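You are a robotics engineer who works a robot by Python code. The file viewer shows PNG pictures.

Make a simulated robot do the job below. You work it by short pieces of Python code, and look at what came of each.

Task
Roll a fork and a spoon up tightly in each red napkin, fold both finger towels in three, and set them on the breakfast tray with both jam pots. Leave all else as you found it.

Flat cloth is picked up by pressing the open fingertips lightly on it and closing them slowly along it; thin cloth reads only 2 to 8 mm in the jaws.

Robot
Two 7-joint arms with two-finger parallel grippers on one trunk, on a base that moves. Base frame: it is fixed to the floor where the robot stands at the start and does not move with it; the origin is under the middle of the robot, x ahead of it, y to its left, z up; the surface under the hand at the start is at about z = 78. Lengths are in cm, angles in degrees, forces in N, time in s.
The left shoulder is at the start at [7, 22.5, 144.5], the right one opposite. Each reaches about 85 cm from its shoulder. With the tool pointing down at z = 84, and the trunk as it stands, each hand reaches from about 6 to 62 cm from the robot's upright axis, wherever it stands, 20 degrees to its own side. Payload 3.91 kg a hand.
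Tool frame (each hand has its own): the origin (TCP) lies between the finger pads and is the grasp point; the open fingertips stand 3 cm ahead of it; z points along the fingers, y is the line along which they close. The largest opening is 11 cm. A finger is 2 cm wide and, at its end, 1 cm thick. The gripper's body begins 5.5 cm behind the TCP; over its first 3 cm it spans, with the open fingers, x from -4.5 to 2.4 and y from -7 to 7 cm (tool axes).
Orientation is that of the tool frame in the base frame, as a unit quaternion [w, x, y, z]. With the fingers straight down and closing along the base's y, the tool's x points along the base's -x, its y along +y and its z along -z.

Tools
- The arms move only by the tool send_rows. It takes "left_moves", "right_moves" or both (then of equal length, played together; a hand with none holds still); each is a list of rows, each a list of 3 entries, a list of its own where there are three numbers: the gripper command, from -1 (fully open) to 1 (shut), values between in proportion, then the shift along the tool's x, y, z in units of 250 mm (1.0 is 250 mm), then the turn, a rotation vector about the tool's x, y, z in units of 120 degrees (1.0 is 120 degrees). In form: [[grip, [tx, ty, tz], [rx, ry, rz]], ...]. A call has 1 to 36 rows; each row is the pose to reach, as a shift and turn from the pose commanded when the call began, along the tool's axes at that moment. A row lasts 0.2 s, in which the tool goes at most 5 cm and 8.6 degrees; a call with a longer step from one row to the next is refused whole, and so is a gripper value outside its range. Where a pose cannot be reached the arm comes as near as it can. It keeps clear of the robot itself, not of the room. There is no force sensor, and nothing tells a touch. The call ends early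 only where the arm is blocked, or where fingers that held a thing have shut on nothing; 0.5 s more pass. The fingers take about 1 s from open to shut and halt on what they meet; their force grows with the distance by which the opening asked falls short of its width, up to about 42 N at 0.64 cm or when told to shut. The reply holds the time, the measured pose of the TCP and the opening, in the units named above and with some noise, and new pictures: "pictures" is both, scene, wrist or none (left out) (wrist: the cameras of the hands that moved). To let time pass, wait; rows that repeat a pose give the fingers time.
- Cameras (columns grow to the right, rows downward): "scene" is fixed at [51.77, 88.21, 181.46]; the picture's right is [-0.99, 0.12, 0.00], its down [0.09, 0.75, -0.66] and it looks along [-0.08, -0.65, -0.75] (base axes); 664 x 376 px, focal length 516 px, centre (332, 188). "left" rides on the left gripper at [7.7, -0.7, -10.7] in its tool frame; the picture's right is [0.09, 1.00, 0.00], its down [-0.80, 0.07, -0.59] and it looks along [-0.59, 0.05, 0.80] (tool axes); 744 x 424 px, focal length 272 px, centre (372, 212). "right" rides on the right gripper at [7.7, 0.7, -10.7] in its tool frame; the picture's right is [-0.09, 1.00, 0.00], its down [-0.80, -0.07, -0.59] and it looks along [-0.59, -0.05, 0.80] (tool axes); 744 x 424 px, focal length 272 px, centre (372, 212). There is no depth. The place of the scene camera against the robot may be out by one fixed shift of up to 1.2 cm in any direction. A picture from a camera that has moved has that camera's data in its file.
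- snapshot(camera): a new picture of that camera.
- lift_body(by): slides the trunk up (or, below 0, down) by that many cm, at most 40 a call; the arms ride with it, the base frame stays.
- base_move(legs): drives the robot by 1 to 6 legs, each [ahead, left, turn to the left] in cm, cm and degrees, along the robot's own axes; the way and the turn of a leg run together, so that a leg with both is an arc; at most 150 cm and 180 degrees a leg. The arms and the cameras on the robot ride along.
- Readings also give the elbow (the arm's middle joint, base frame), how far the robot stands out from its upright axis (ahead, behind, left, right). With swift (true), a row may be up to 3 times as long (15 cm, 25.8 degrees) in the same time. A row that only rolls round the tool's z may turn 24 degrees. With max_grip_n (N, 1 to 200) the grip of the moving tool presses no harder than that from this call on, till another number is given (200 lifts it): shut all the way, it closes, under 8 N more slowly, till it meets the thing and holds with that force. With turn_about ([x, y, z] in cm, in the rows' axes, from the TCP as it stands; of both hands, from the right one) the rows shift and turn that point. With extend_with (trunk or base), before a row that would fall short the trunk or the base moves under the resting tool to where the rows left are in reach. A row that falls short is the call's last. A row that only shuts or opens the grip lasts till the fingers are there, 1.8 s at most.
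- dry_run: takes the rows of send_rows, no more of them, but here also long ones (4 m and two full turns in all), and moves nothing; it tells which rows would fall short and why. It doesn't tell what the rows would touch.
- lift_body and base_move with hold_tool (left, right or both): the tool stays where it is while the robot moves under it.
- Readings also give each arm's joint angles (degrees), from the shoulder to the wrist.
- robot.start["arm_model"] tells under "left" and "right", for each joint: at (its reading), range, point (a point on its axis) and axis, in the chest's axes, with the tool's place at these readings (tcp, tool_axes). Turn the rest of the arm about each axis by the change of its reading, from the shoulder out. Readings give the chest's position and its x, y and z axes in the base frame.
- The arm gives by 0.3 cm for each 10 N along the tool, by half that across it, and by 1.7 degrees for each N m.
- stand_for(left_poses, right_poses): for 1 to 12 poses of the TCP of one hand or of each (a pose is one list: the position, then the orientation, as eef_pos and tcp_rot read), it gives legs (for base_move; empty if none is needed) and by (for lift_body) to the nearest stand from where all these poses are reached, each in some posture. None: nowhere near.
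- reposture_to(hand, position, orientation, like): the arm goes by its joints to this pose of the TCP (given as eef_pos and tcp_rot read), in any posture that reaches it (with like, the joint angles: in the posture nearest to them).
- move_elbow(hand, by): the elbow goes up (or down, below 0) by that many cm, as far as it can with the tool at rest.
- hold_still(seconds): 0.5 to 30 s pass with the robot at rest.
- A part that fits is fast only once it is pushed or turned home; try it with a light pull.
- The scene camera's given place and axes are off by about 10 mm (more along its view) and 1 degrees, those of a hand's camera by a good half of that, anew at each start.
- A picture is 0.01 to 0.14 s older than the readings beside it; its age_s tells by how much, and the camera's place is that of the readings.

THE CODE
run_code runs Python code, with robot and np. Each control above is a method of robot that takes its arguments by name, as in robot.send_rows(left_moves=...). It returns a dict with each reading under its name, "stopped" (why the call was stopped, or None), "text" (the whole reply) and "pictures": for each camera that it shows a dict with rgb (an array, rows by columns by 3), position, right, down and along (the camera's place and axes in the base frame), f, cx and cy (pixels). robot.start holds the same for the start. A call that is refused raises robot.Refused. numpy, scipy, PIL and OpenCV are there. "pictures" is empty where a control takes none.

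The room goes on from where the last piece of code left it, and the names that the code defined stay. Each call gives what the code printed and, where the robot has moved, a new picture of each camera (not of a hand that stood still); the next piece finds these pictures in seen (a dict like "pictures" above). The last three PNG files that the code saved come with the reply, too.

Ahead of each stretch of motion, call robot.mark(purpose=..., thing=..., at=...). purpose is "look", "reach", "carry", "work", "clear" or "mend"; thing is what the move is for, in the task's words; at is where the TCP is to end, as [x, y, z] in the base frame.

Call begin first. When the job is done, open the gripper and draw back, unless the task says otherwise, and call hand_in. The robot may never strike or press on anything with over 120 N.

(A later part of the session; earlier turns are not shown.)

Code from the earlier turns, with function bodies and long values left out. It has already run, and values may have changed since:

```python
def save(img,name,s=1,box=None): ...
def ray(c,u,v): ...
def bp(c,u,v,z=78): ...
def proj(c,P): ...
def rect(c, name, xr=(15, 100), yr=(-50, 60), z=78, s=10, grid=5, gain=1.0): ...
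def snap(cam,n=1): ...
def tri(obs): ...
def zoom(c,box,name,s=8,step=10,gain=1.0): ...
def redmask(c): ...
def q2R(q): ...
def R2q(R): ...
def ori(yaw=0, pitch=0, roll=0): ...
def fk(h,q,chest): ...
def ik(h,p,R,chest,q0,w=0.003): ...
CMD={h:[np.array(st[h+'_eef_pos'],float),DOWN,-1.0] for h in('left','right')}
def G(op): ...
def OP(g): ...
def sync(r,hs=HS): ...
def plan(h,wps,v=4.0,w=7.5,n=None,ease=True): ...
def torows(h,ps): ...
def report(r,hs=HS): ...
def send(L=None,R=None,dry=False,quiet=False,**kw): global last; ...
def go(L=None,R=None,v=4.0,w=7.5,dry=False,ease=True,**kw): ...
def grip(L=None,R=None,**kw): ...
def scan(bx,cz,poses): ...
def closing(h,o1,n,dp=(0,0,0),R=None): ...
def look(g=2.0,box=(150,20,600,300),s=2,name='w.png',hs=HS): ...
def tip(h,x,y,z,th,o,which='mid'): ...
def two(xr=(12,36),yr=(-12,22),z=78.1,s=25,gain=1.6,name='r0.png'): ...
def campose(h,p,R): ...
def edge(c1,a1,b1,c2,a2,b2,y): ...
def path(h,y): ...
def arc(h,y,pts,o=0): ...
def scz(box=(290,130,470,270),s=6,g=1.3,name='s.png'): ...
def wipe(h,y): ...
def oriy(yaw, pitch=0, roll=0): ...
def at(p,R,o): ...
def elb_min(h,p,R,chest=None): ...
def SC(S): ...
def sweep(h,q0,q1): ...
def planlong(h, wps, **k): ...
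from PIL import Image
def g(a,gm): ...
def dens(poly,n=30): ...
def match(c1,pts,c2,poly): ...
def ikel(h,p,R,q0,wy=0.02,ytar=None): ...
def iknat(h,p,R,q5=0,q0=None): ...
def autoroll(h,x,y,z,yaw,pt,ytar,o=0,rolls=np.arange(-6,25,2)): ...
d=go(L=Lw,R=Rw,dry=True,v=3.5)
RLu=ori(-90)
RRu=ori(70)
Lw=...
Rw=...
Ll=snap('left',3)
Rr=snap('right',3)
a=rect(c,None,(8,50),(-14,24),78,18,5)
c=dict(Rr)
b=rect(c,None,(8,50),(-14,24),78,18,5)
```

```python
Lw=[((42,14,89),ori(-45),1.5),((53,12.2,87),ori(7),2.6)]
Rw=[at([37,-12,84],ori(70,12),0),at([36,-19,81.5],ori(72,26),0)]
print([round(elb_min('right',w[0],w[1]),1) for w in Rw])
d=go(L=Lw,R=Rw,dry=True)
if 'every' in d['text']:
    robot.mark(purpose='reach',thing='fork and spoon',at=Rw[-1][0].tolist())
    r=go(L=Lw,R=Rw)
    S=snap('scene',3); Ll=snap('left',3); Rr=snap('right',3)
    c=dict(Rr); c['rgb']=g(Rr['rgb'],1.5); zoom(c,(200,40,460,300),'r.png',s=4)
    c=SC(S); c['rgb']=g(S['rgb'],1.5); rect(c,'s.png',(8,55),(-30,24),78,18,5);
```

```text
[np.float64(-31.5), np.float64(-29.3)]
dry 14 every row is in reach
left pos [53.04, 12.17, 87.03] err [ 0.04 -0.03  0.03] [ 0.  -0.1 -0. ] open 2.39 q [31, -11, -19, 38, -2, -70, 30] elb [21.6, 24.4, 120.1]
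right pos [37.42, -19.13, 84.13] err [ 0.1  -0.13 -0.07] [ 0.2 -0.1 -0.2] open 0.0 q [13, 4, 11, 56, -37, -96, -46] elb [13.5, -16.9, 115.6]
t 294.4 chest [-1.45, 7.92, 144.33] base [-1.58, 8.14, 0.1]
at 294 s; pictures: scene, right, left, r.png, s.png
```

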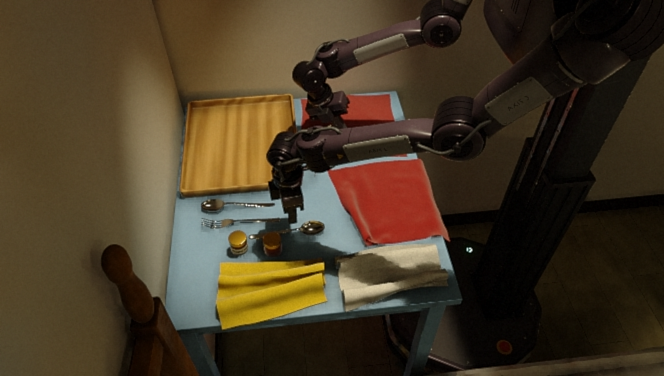

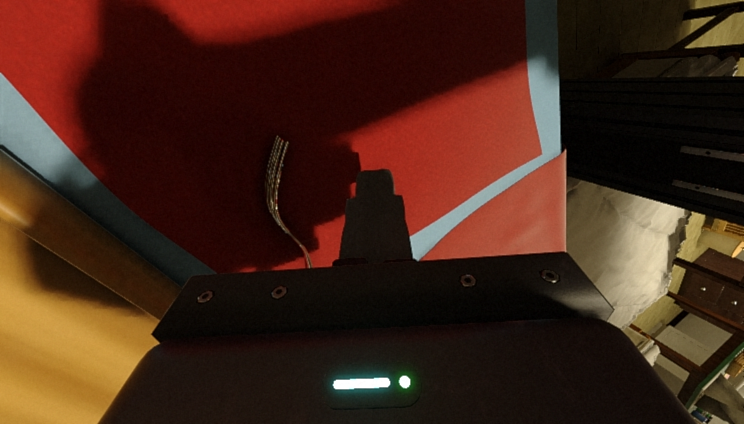

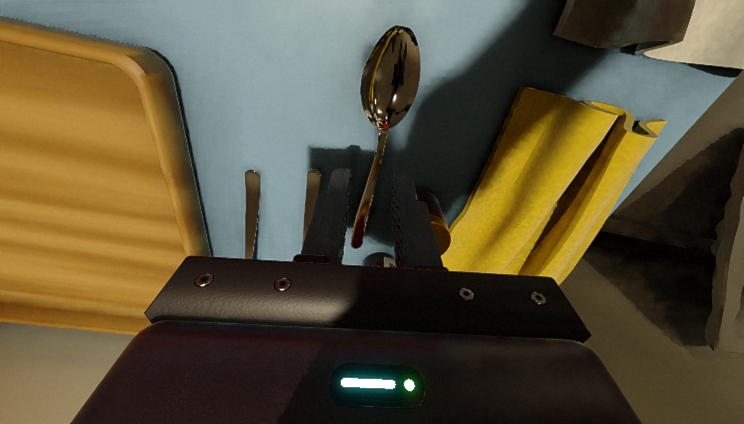

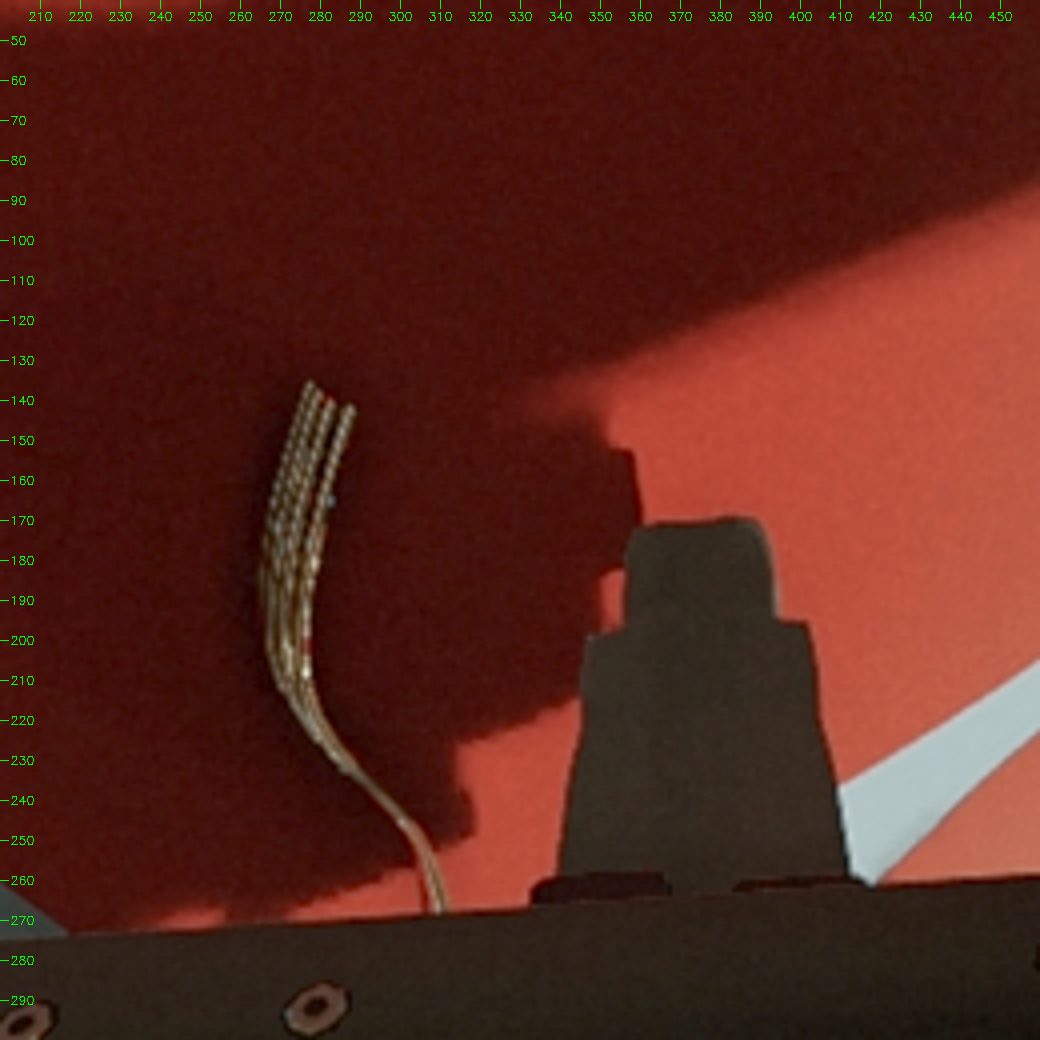

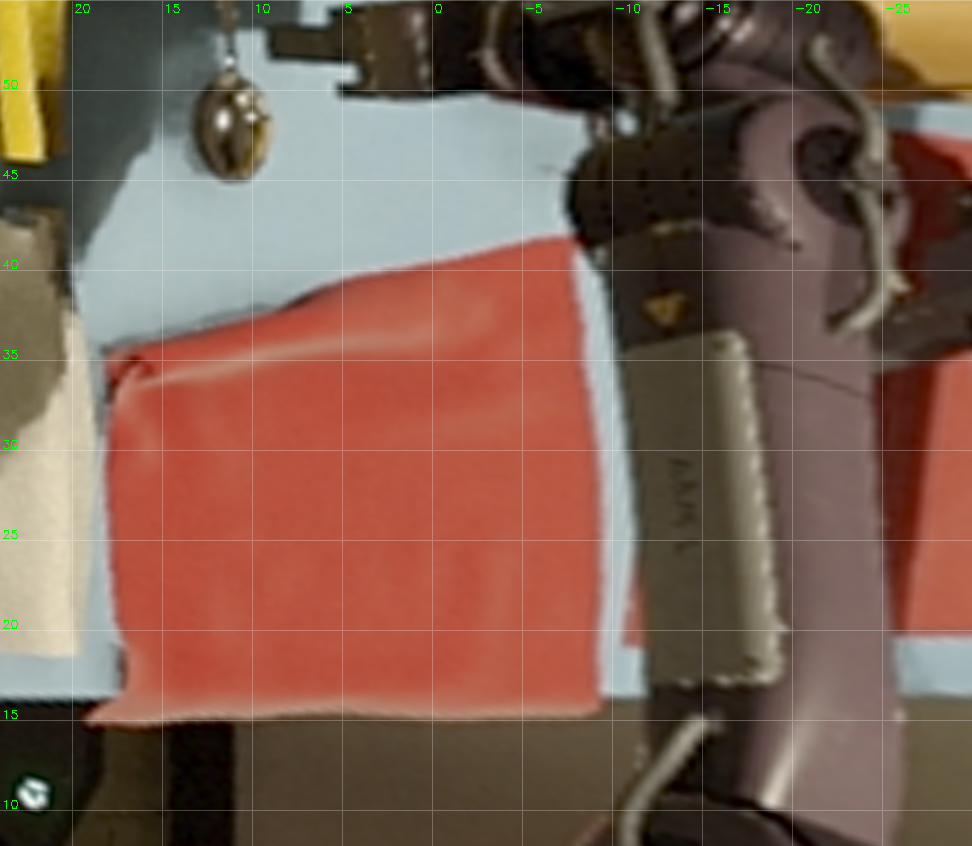

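```python
for nm,u,v,z in (('low tip',277.5,136,78.25),('top tip',287.5,142,80.5),('top belly',276.5,200,80.6),('low belly',267,190,78.25),('neck',301,245,79.3),('neck2',309,266,79.2)):
    print(nm,np.round(bp(Rr,u,v,z),2))
print(Rr['position'])
for nm,u,v,z in (('bowl tip',397,26,79.3),('neck',384,130,79.0),('n2',374,175,79.3),('end',357,247,78.3)):
    print(nm,np.round(bp(Ll,u,v,z),2))
```

```text
low tip [ 39.24 -22.99  78.25]
top tip [ 39.   -22.94  80.5 ]
top belly [ 41.19 -20.63  80.6 ]
low belly [ 41.58 -20.59  78.25]
neck [ 41.87 -16.57  79.3 ]
neck2 [ 42.36 -14.7   79.2 ]
[ 39.32 -26.27  95.19]
bowl tip [45.76 12.14 79.3 ]
neck [51.74 12.84 79.  ]
n2 [55.19 12.88 79.3 ]
end [63.85 13.07 78.3 ]
at 294 s; pictures: none, as the robot has not moved
```

```python
Rp=ori(82,26)
Rw=[at([38.6,-20,80.65],Rp,0),at([41.5,-20,80.45],Rp,0)+(1.3,),at([42.5,-20,79.95],Rp,0)+(1.0,),at([42.9,-20,79.8],Rp,0)+(1.0,),at([43,-18.5,82],ori(78,16),0),at([43.5,-14,83.5],ori(72,0),2.4)]
d=go(R=Rw,dry=True,v=2.5)
if 'every' in d['text']:
    robot.mark(purpose='mend',thing='fork',at=Rw[3][0].tolist())
    r=go(R=Rw,v=2.5)
    Rr=snap('right',3)
    c=dict(Rr); c['rgb']=g(Rr['rgb'],1.5); zoom(c,(240,0,520,280),'r.png',s=4)
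```

```text
dry 11 every row is in reach
right pos [43.41, -14.06, 86.41] err [-0.09 -0.06 -0.09] [ 0.1 -0.1 -0.1] open 2.43 q [5, 9, -4, 74, -37, -75, -33] elb [9.8, -18.8, 115.0]
t 297.7 chest [-1.49, 7.93, 144.37] base [-1.58, 8.14, 0.1]
at 298 s; pictures: scene, right, r.png
```

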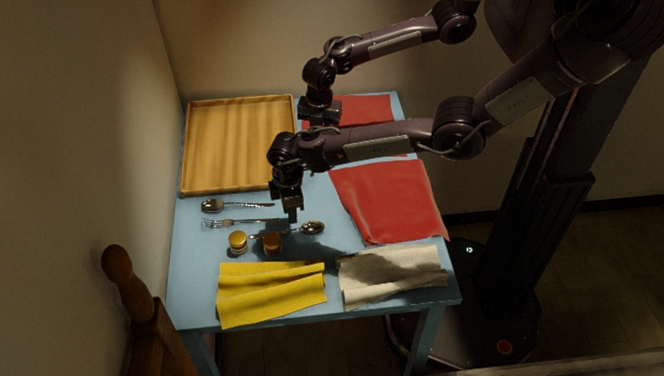

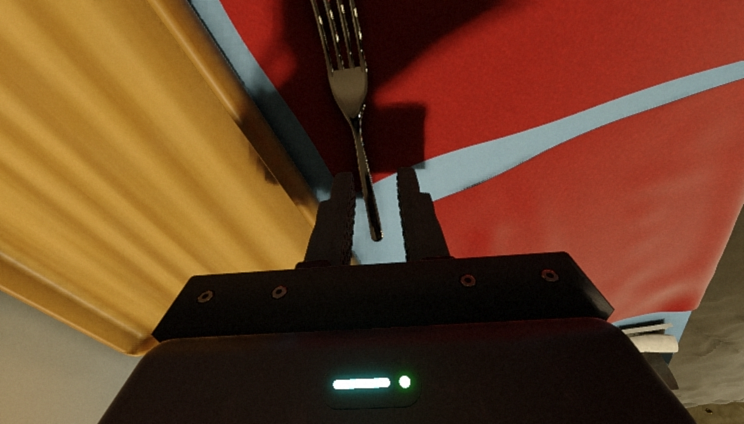

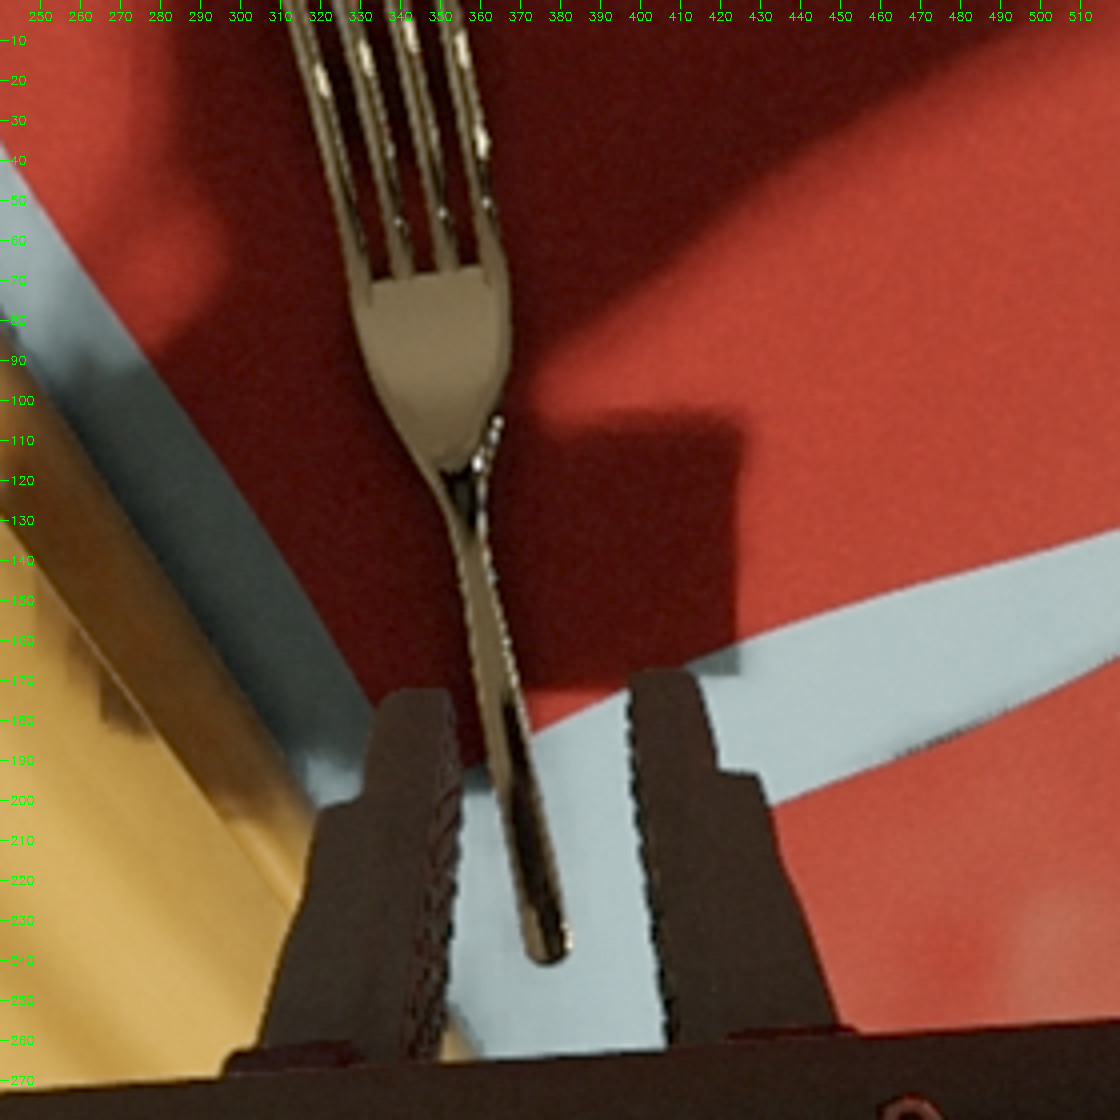

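```python
hr=bp(Rr,345.5,69,78.45); nk=bp(Rr,357.5,137,79.35); en=bp(Rr,377,241,78.3); print(hr,nk,en)
u=(en-hr); u[2]=0; u/=np.linalg.norm(u); hd=np.degrees(np.arctan2(u[1],u[0])); print(hd,np.linalg.norm((en-hr)[:2]))
G0=en-u*9.3; G0[2]=81.45; print(G0)
Rg=ori(hd)
robot.mark(purpose='reach',thing='fork',at=G0.tolist())
r=go(R=[(G0+[0,0,2],Rg,2.4),(G0,Rg,2.4,1.5)],v=2.5)
r=grip(R=0,max_grip_n=15)
```

```text
[ 43.00661796 -19.14047766  78.45      ] [ 43.98044927 -15.2124725   79.35      ] [46.78856548 -4.9841215  78.3       ]
75.04244074114953 14.652834090210678
[ 44.38820308 -13.96901217  81.45      ]
right pos [44.33, -14.11, 81.41] err [-0.06 -0.14 -0.04] [ 0.2  0.1 -0.3] open 2.43 q [11, 11, -11, 59, -32, -65, -36] elb [12.8, -19.7, 115.8]
t 298.8 chest [-1.48, 7.93, 144.37] base [-1.58, 8.14, 0.1]
right pos [44.39, -14.03, 81.4] err [ 0.   -0.06 -0.05] [-0.2  0.   0.3] open 0.68 q [12, 11, -12, 59, -31, -65, -37] elb [12.8, -19.8, 115.81]
t 301.0 chest [-1.47, 7.93, 144.37] base [-1.58, 8.14, 0.1]
at 301 s; pictures: scene, right
```

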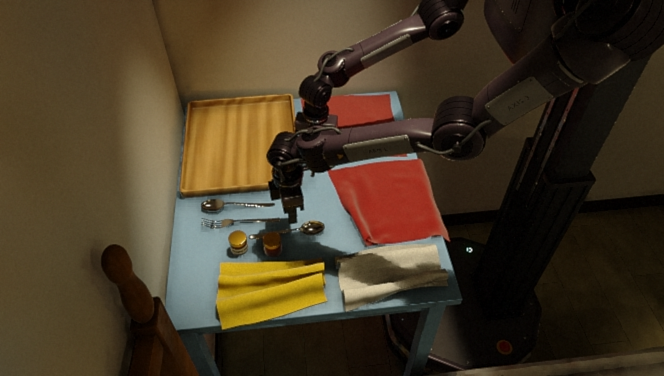

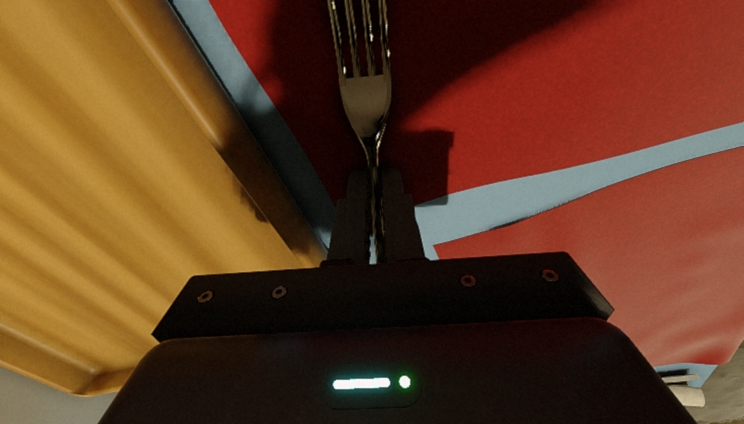

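```python
Rw=[(G0+[-1,0.5,3.5],Rg,0,2.5),((33,-3,86),ori(83),0),((22.6,5.25,83.5),ori(90),0)]
GS=np.array([54.3,12.8,81.25])
Lw=[(GS+[0,0,2.5],ori(2),2.4),(GS,ori(2),2.4,1.5)]
print([round(elb_min('right',w[0],w[1]),1) for w in Rw])
d=go(L=Lw,R=Rw,dry=True)
if 'every' in d['text']:
    robot.mark(purpose='carry',thing='fork',at=[22.6,5.25,81.6])
    r=go(L=Lw,R=Rw)
    Rr=snap('right',3); Ll=snap('left',2)
    c=dict(Rr); c['rgb']=g(Rr['rgb'],1.5); rect(c,'r.png',(8,45),(-14,24),78,22,5)
    c=dict(Ll); c['rgb']=g(Ll['rgb'],1.5); zoom(c,(280,20,470,280),'l.png',s=3)
```

```text
[np.float64(-30.6), np.float64(-29.6), np.float64(-24.8)]
dry 10 left hand would fall short: row 3, 4, 5, 6, 7, 8, 9, 10 (row 3: the arm is stretched; short by 0.4 cm and 0.0 degrees; the last pose is in reach with the trunk moved by -15.0 cm; with extend_with the robot looks for a place from which the rows are in reach)
at 301 s; pictures: scene
```

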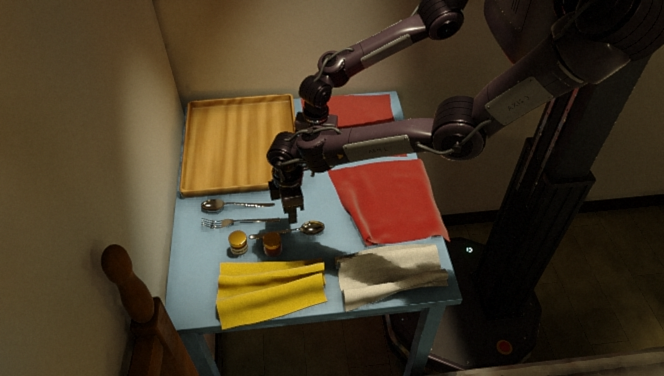

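```python
for pt in (-10,-15,-20):
    RS=oriy(2,pt); zt=78.25+np.sin(np.radians(-pt))*0.9
    Lw=[at([54.2,12.8,zt+2.5],RS,2.4),at([54.2,12.8,zt],RS,2.4)+(1.5,)]
    d=go(L=Lw,R=Rw,dry=True)
    if 'every' in d['text']: break
if 'every' in d['text']:
    print(pt,zt)
    robot.mark(purpose='carry',thing='fork',at=[22.6,5.25,81.6])
    r=go(L=Lw,R=Rw)
    Rr=snap('right',3); Ll=snap('left',2)
    c=dict(Rr); c['rgb']=g(Rr['rgb'],1.5); rect(c,'r.png',(8,45),(-14,24),78,22,5)
    c=dict(Ll); c['rgb']=g(Ll['rgb'],1.5); zoom(c,(280,20,470,280),'l.png',s=3)
```

```text
dry 10 every row is in reach
-10 78.40628335990024
left pos [53.69, 12.8, 81.38] err [0.01 0.02 0.02] [ 0.1  0.  -0. ] open 2.39 q [35, -11, -24, 21, 0, -48, 29] elb [23.1, 23.9, 121.4]
right pos [22.56, 5.21, 83.51] err [-0.04 -0.04  0.01] [-0.  -0.2  0. ] open 0.68 q [-6, 18, -51, 90, -18, -72, -20] elb [3.0, -22.1, 115.4]
t 304.1 chest [-1.6, 8.0, 144.37] base [-1.58, 8.14, 0.1]
at 304 s; pictures: scene, right, left, r.png, l.png
```

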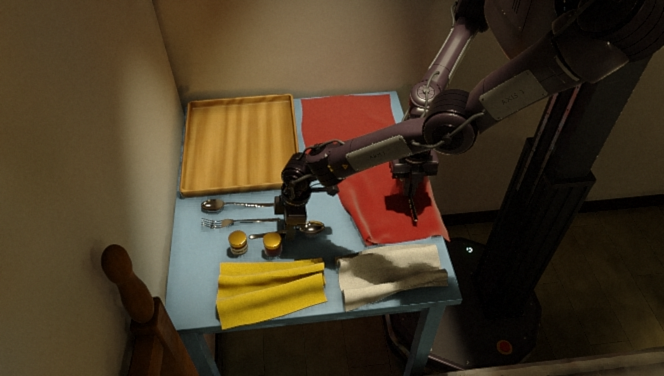

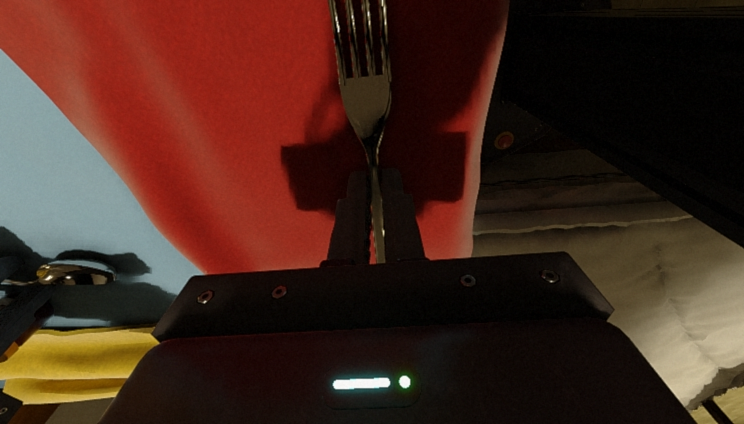

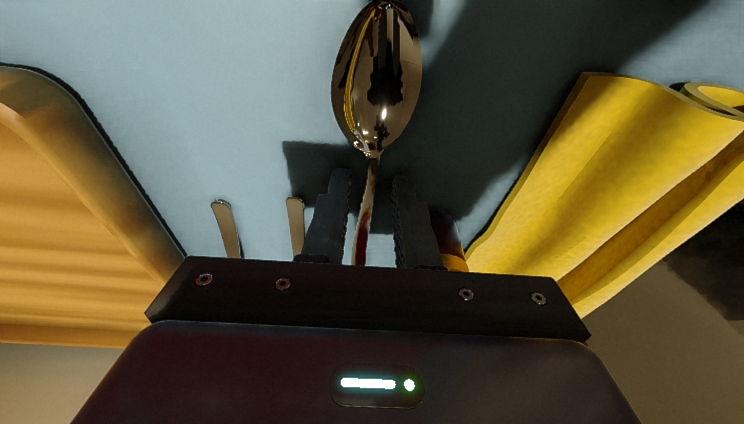

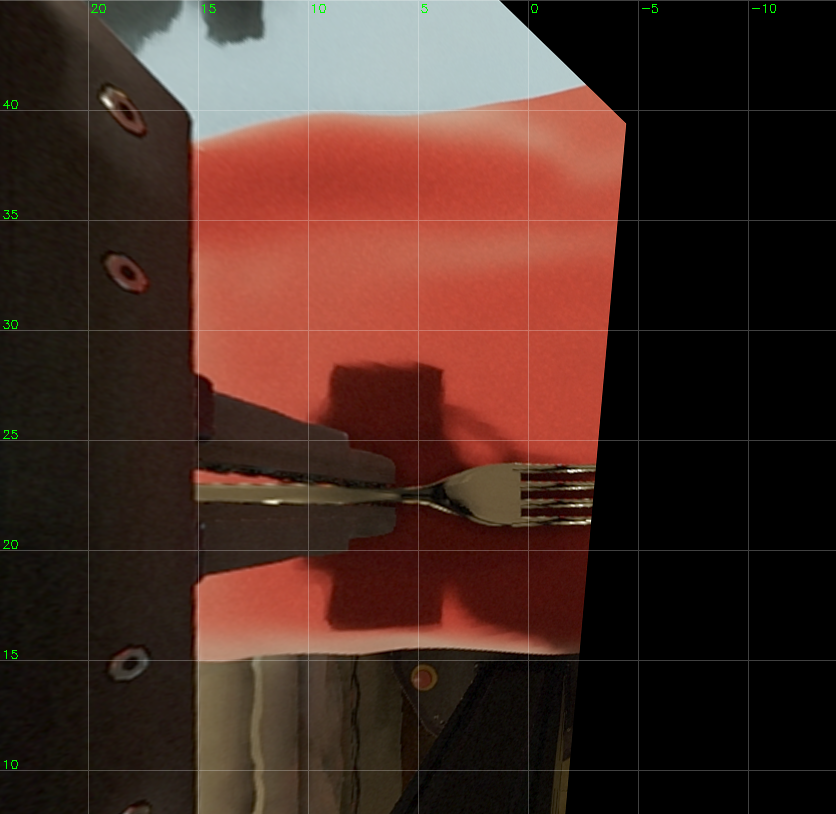

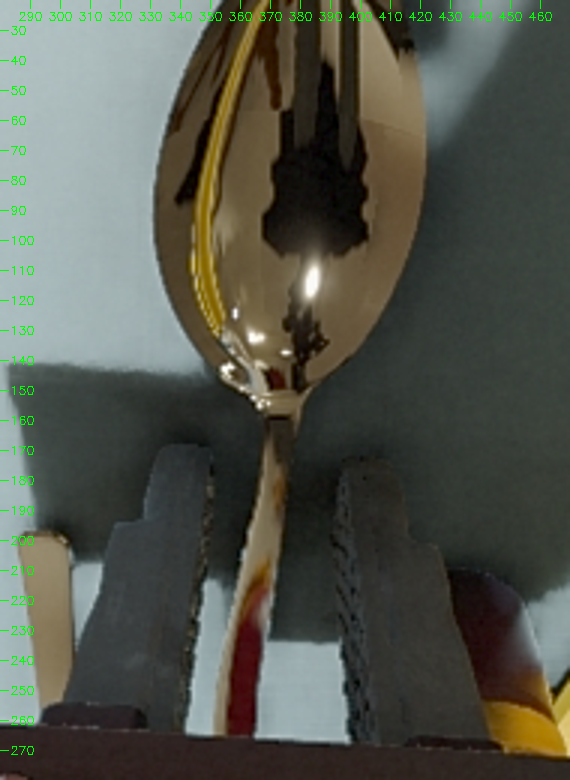

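```python
robot.mark(purpose='carry',thing='fork',at=[22.6,5.25,81.55])
r=go(R=[((22.6,5.25,81.55),None,0,1.2)],quiet=True)
r=grip(L=0,R=2.2,max_grip_n=15)
robot.mark(purpose='clear',thing='fork',at=[24,2,88])
r=go(R=[((22.6,5.25,85),None,2.2,2.5),((24,-2,88),ori(80),2.6)],L=[(CMD['left'][0]+[-0.5,-0.1,2.5],None,0,1.5),(CMD['left'][0]+[-4,-0.5,4.5],None,0)])
Rr=snap('right',3); S=snap('scene',3)
c=dict(Rr); c['rgb']=g(Rr['rgb'],1.5); rect(c,'r.png',(8,45),(-14,24),78.5,22,5);
c=SC(S); c['rgb']=g(S['rgb'],1.5); rect(c,'s.png',(8,45),(-14,24),78.5,22,5);
```

```text
left pos [53.68, 12.75, 81.4] err [ 0.   -0.03  0.04] [ 0.3  0.  -0. ] open 0.61 q [35, -11, -24, 21, 0, -48, 29] elb [23.1, 23.9, 121.4]
right pos [22.6, 5.25, 81.54] err [ 0.    0.   -0.01] [ 0.2 -0.   0. ] open 2.2 q [-5, 17, -53, 86, -17, -68, -20] elb [3.8, -21.7, 115.2]
t 307.9 chest [-1.57, 7.99, 144.37] base [-1.58, 8.14, 0.1]
left pos [49.56, 12.29, 85.98] err [-0.12  0.01  0.12] [ 0.3  0.  -0. ] open 0.61 q [17, -4, -28, 57, 2, -66, 28] elb [15.4, 27.3, 116.4]
right pos [23.95, -2.07, 88.03] err [-0.05 -0.07  0.03] [-0.1  0.2  0.1] open 2.59 q [-19, 20, -30, 104, -26, -77, -19] elb [-2.7, -23.5, 116.8]
t 310.0 chest [-1.65, 7.98, 144.37] base [-1.58, 8.14, 0.1]
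at 310 s; pictures: scene, right, left, r.png, s.png
```

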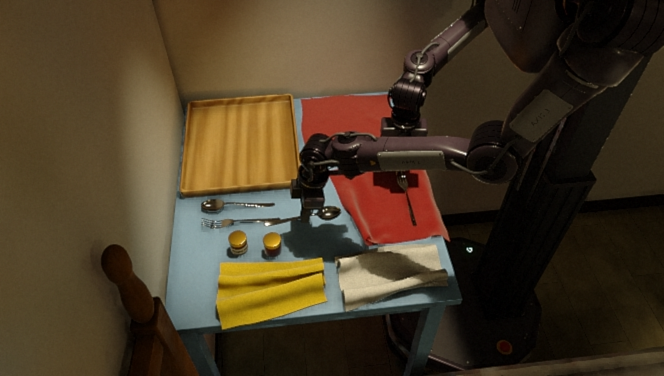

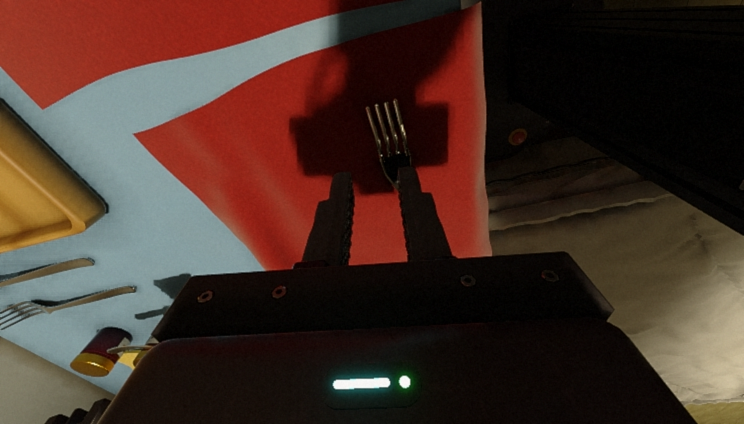

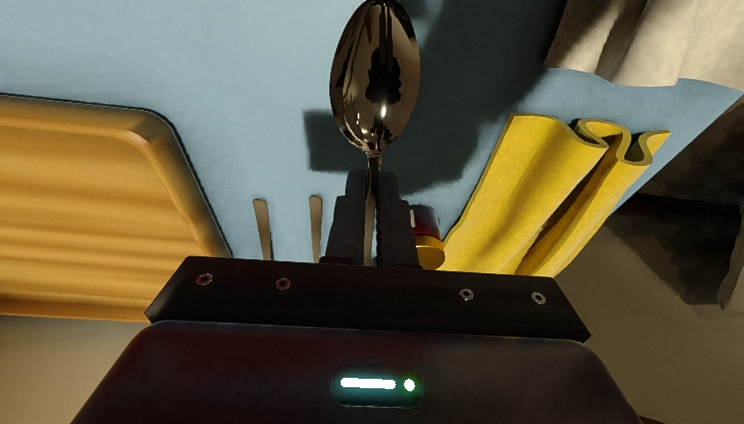

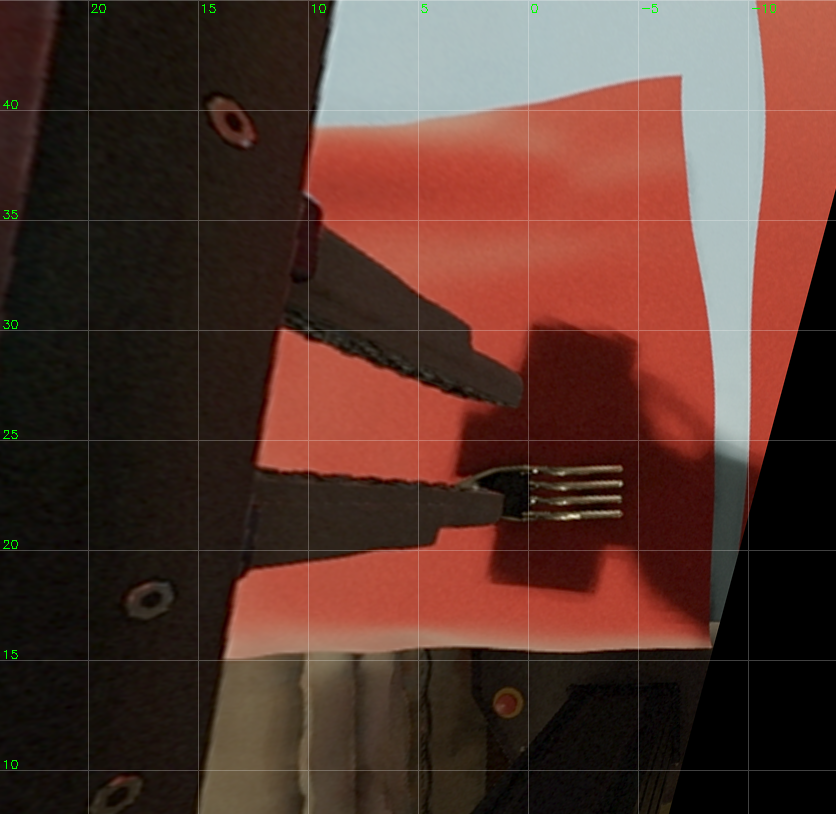

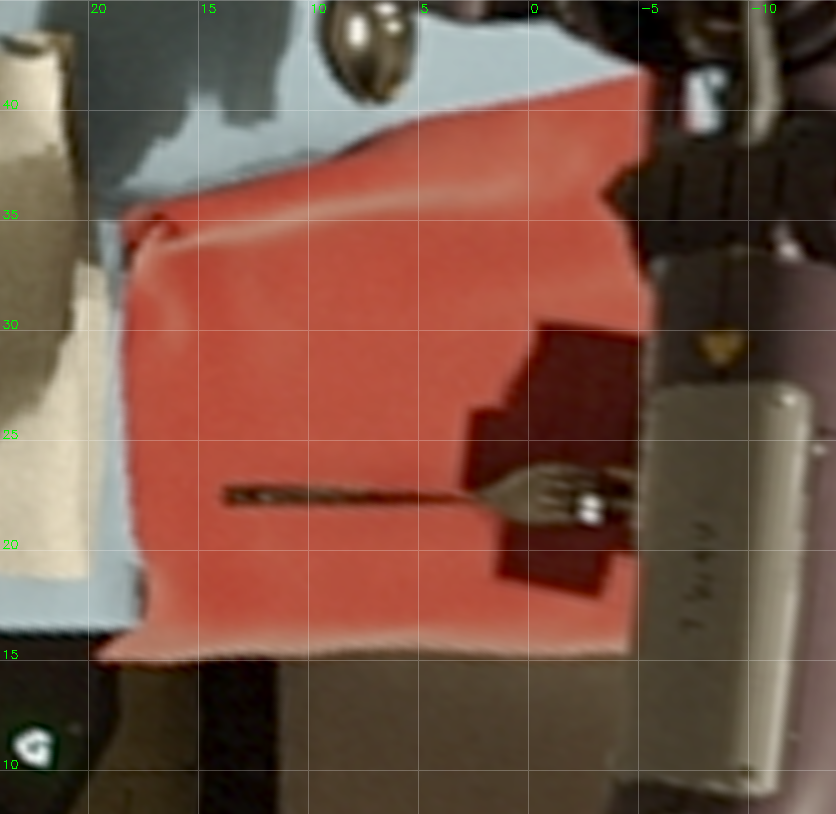

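```python
RS2=oriy(90,-10)
Lw=[at([38,9.5,84.5],oriy(45,-10),0),at([25,5.2,83],oriy(86,-10),0),at([22.6,4.5,80.6],RS2,0)+(2.0,)]
Rw=[((28,-11,89),ori(62),3.0),((30,-18,89),ori(55),3.4)]
print([round(elb_min('right',w[0],w[1]),1) for w in Rw])
d=go(L=Lw,R=Rw,dry=True)
if 'every' in d['text']:
    robot.mark(purpose='carry',thing='spoon',at=Lw[-1][0].tolist())
    pl=plan('left',Lw); pr=plan('right',Rw)
    r=send(pl,pr)
    Ll=snap('left',3); Rr=snap('right',3)
    c=dict(Ll); c['rgb']=g(Ll['rgb'],1.5); zoom(c,(280,0,470,280),'l.png',s=4)
    c=dict(Rr); c['rgb']=g(Rr['rgb'],1.5); zoom(c,(380,100,640,300),'r.png',s=4)
    scz((350,150,470,260),8,1.6)
```

```text
[np.float64(-36.9), np.float64(-39.4)]
dry 15 every row is in reach
left pos [22.69, 3.92, 83.6] err [ 0.09 -0.06  0.05] [-0.   0.1 -0.2] open 0.61 q [-5, -7, -61, 69, 56, -75, 97] elb [3.4, 25.1, 114.8]
right pos [30.05, -18.15, 88.99] err [ 0.05 -0.15 -0.01] [0.2 0.1 0. ] open 3.29 q [-21, 3, 11, 102, -39, -79, -26] elb [-3.9, -16.4, 115.7]
t 314.1 chest [-1.78, 7.87, 144.31] base [-1.58, 8.14, 0.1]
at 314 s; pictures: scene, right, left, l.png, r.png, s.png
```

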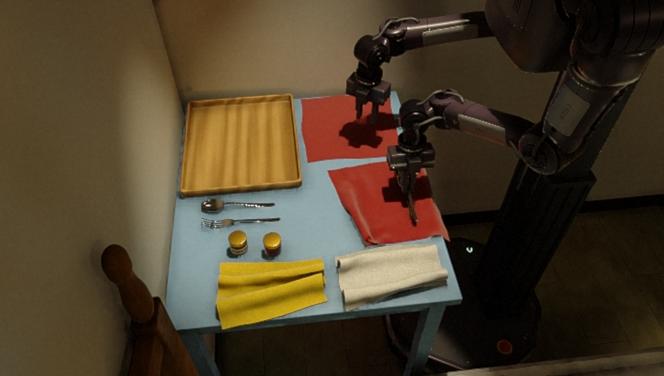

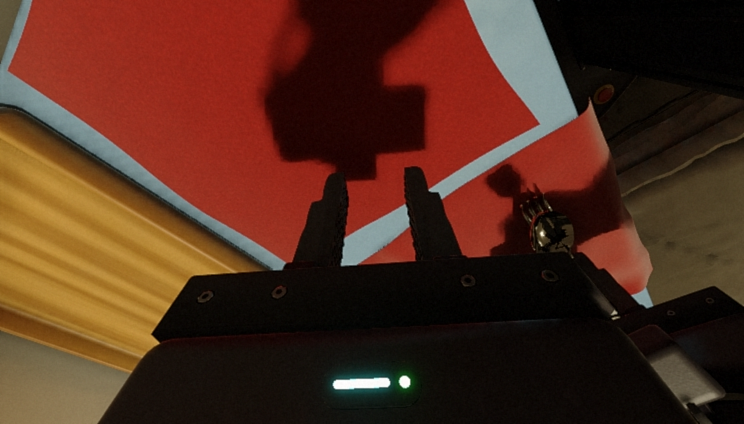

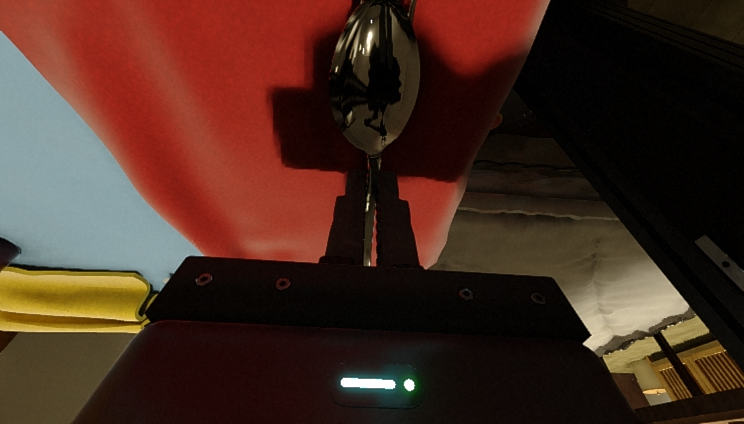

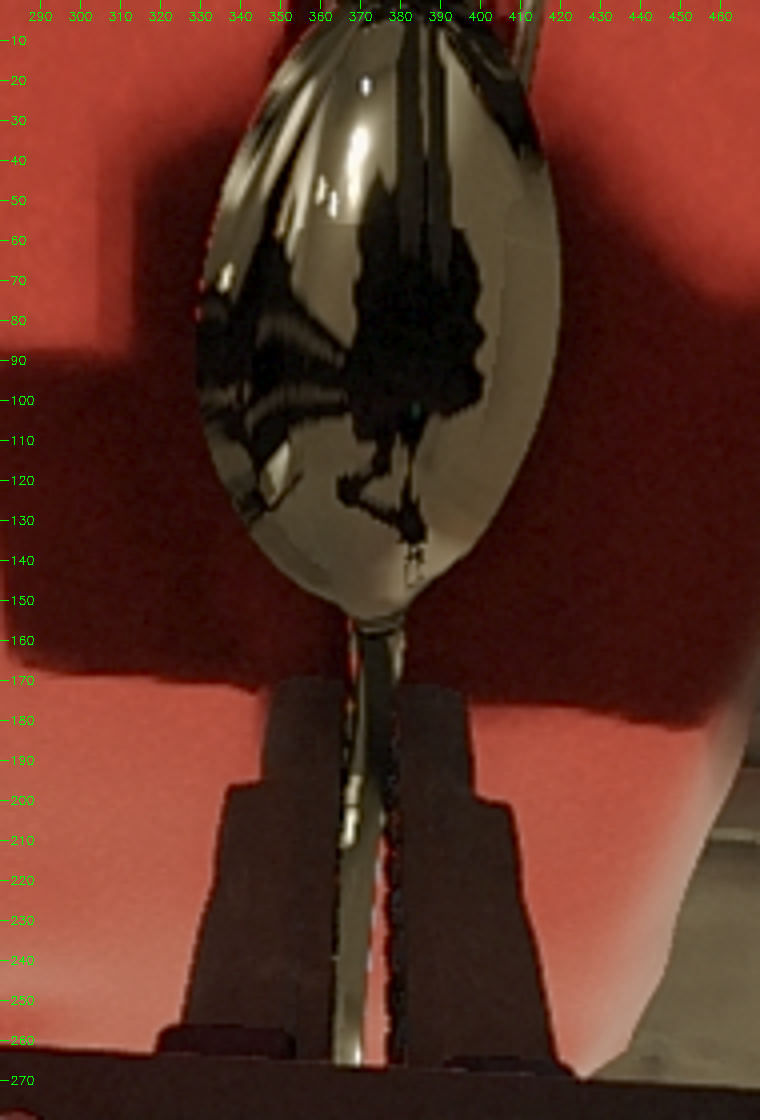

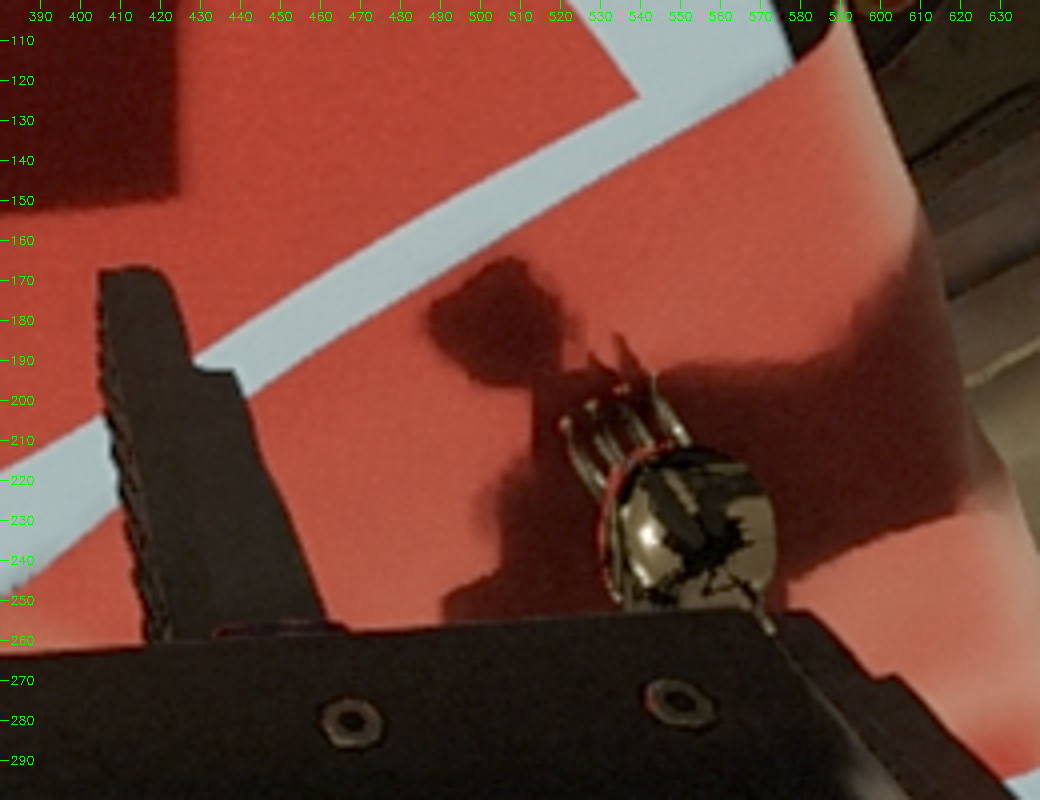

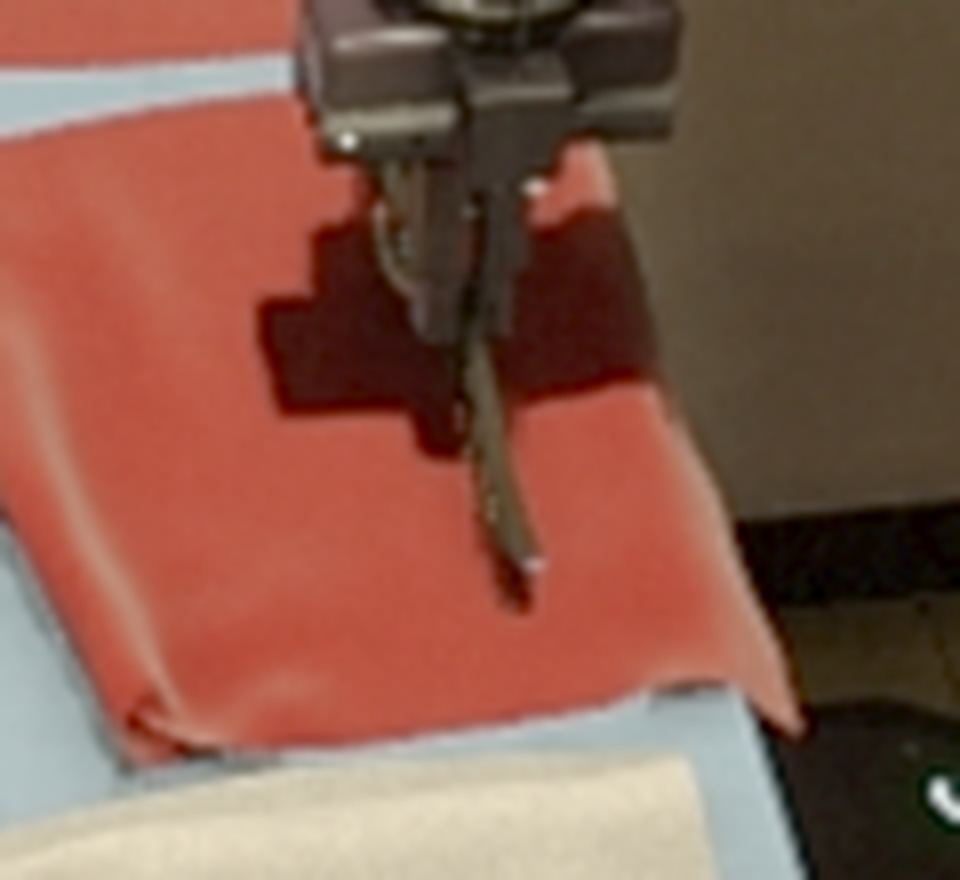

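```python
r=go(L=[at([22.52,4.5,79.55],RS2,0)+(0.8,)],quiet=True)
r=grip(L=2.4,quiet=True)
robot.mark(purpose='clear',thing='spoon',at=[22.5,4,87])
r=go(L=[at([22.52,4.1,82],RS2,2.4)+(2.0,),at([22.5,6,85.5],oriy(70,-6),2.4)])
Ll=snap('left',3)
c=dict(Ll); c['rgb']=g(Ll['rgb'],1.5); zoom(c,(260,0,500,280),'l.png',s=4)
scz((350,150,470,260),8,1.6);
```

```text
left pos [22.33, 5.76, 88.51] err [-0.06  0.05  0.03] [ 0.  -0.3 -0.2] open 2.41 q [-3, 6, -68, 88, 52, -83, 86] elb [3.9, 31.9, 114.4]
t 318.0 chest [-1.81, 7.95, 144.38] base [-1.58, 8.14, 0.1]
at 318 s; pictures: scene, left, l.png, s.png
```

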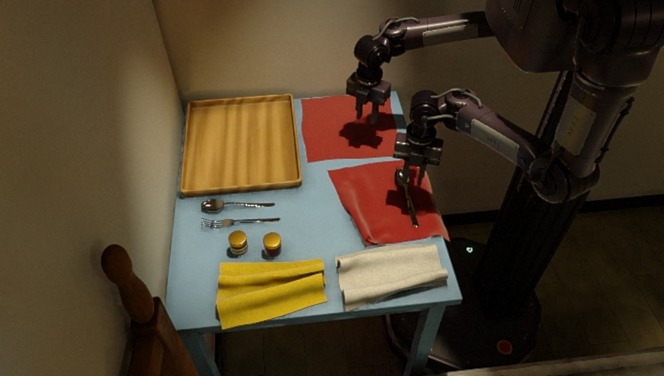

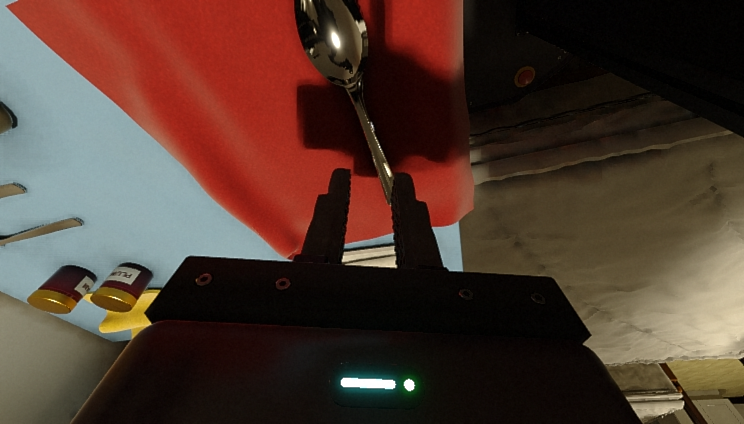

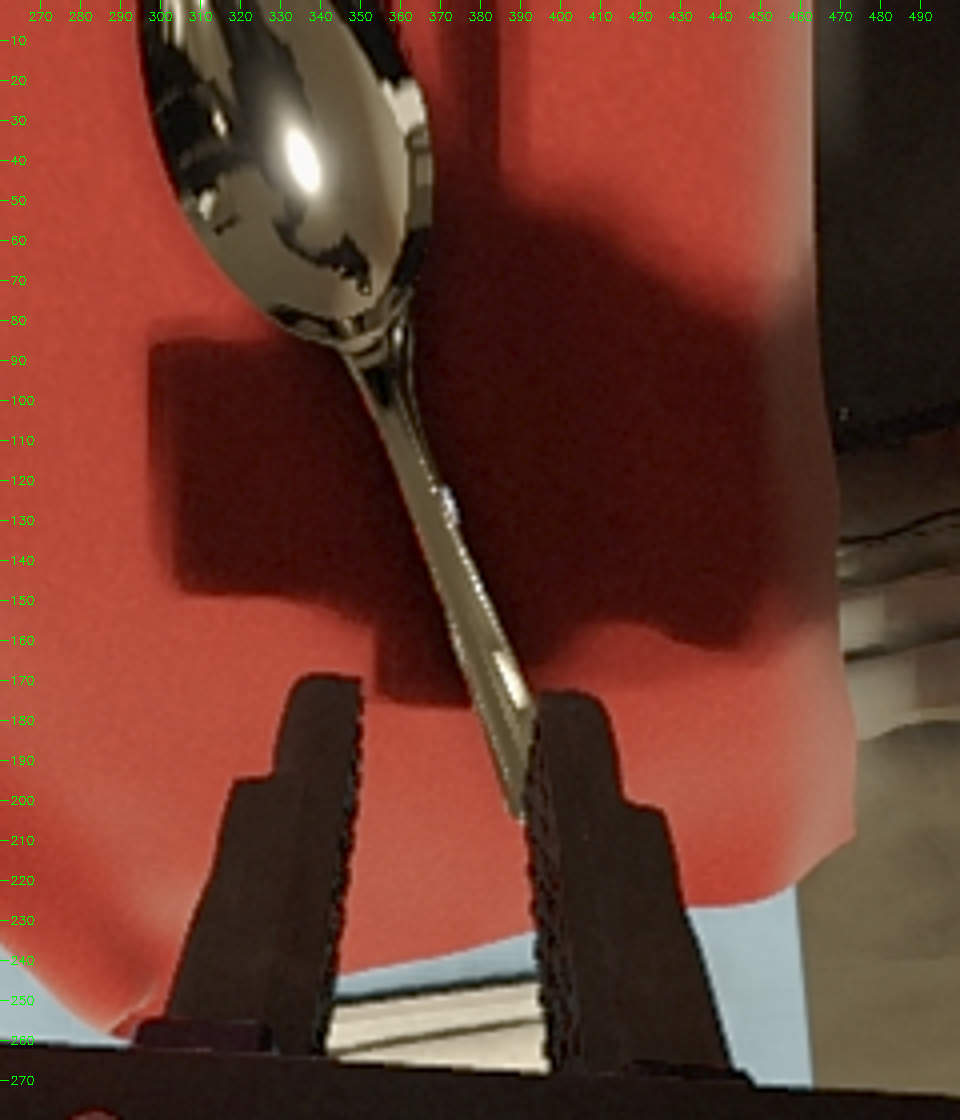

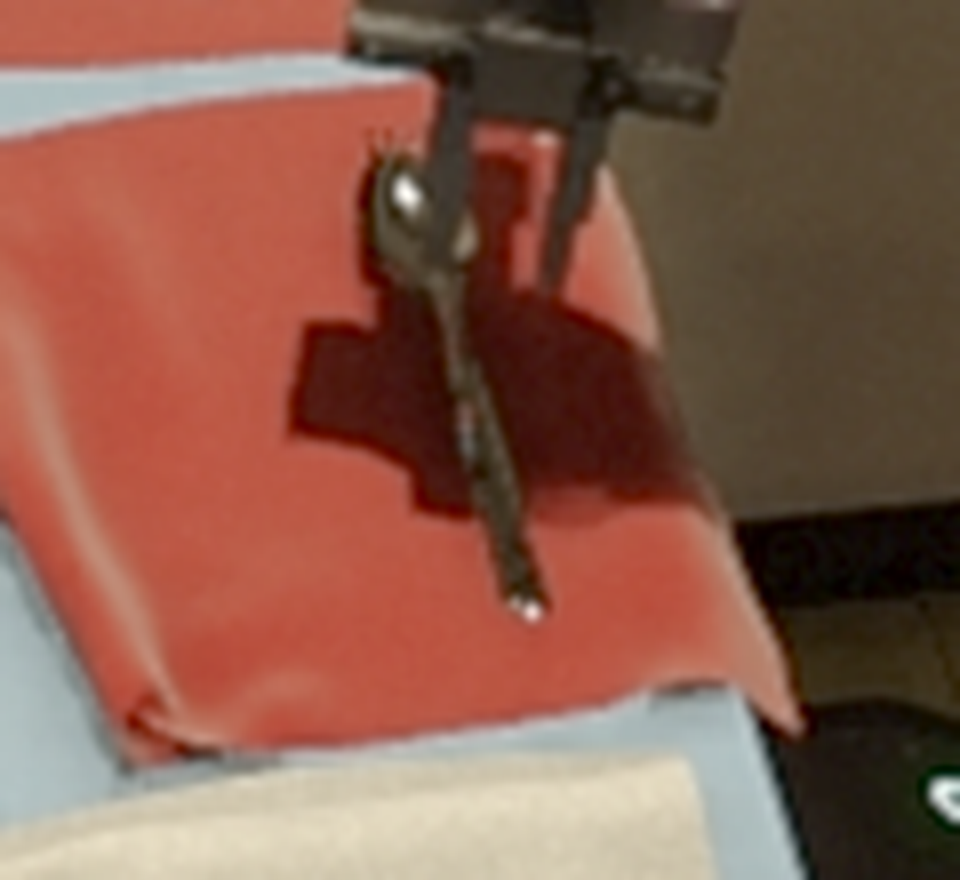

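```python
yl,yr=12.3,-3.3
Lw=[((23,10,89),ori(10),3.0),((20,13,88),ori(-50,-12),3.6),tip('left',14,yl,81,-36,3.8,'rear'),tip('left',12.8,yl,76.6,-45,3.8,'rear')]
Rw=[((27,-13,89),ori(65),3.6),((21,-7,87),ori(80,-10),3.8),tip('right',14,yr,81,-36,3.8,'rear'),tip('right',12.8,yr,76.6,-45,3.8,'rear')]
print([round(elb_min('right',w[0],w[1]),1) for w in Rw])
d=go(L=Lw,R=Rw,dry=True)
if 'every' in d['text']:
    robot.mark(purpose='reach',thing='red napkin near edge',at=Lw[-1][0].tolist())
    r=go(L=Lw,R=Rw)
    look(2.0,(220,60,540,290),3)
```

```text
[np.float64(-38.1), np.float64(-35.7), np.float64(-31.7), np.float64(-27.9)]
dry 26 every row is in reach
left pos [11.95, 12.42, 80.08] err [-0.07  0.12  0.02] [-0.1 -0.1 -0.2] open 3.62 q [14, 4, -146, 61, 78, -69, -16] elb [10.4, 31.6, 114.8]
right pos [12.0, -3.37, 80.03] err [-0.02 -0.07 -0.03] [0.3 0.2 0. ] open 3.58 q [-18, 24, -86, 72, 67, -19, -45] elb [-3.3, -24.9, 117.4]
t 325.0 chest [-1.95, 7.99, 144.33] base [-1.58, 8.14, 0.1]
at 325 s; pictures: scene, right, left, w.png
```

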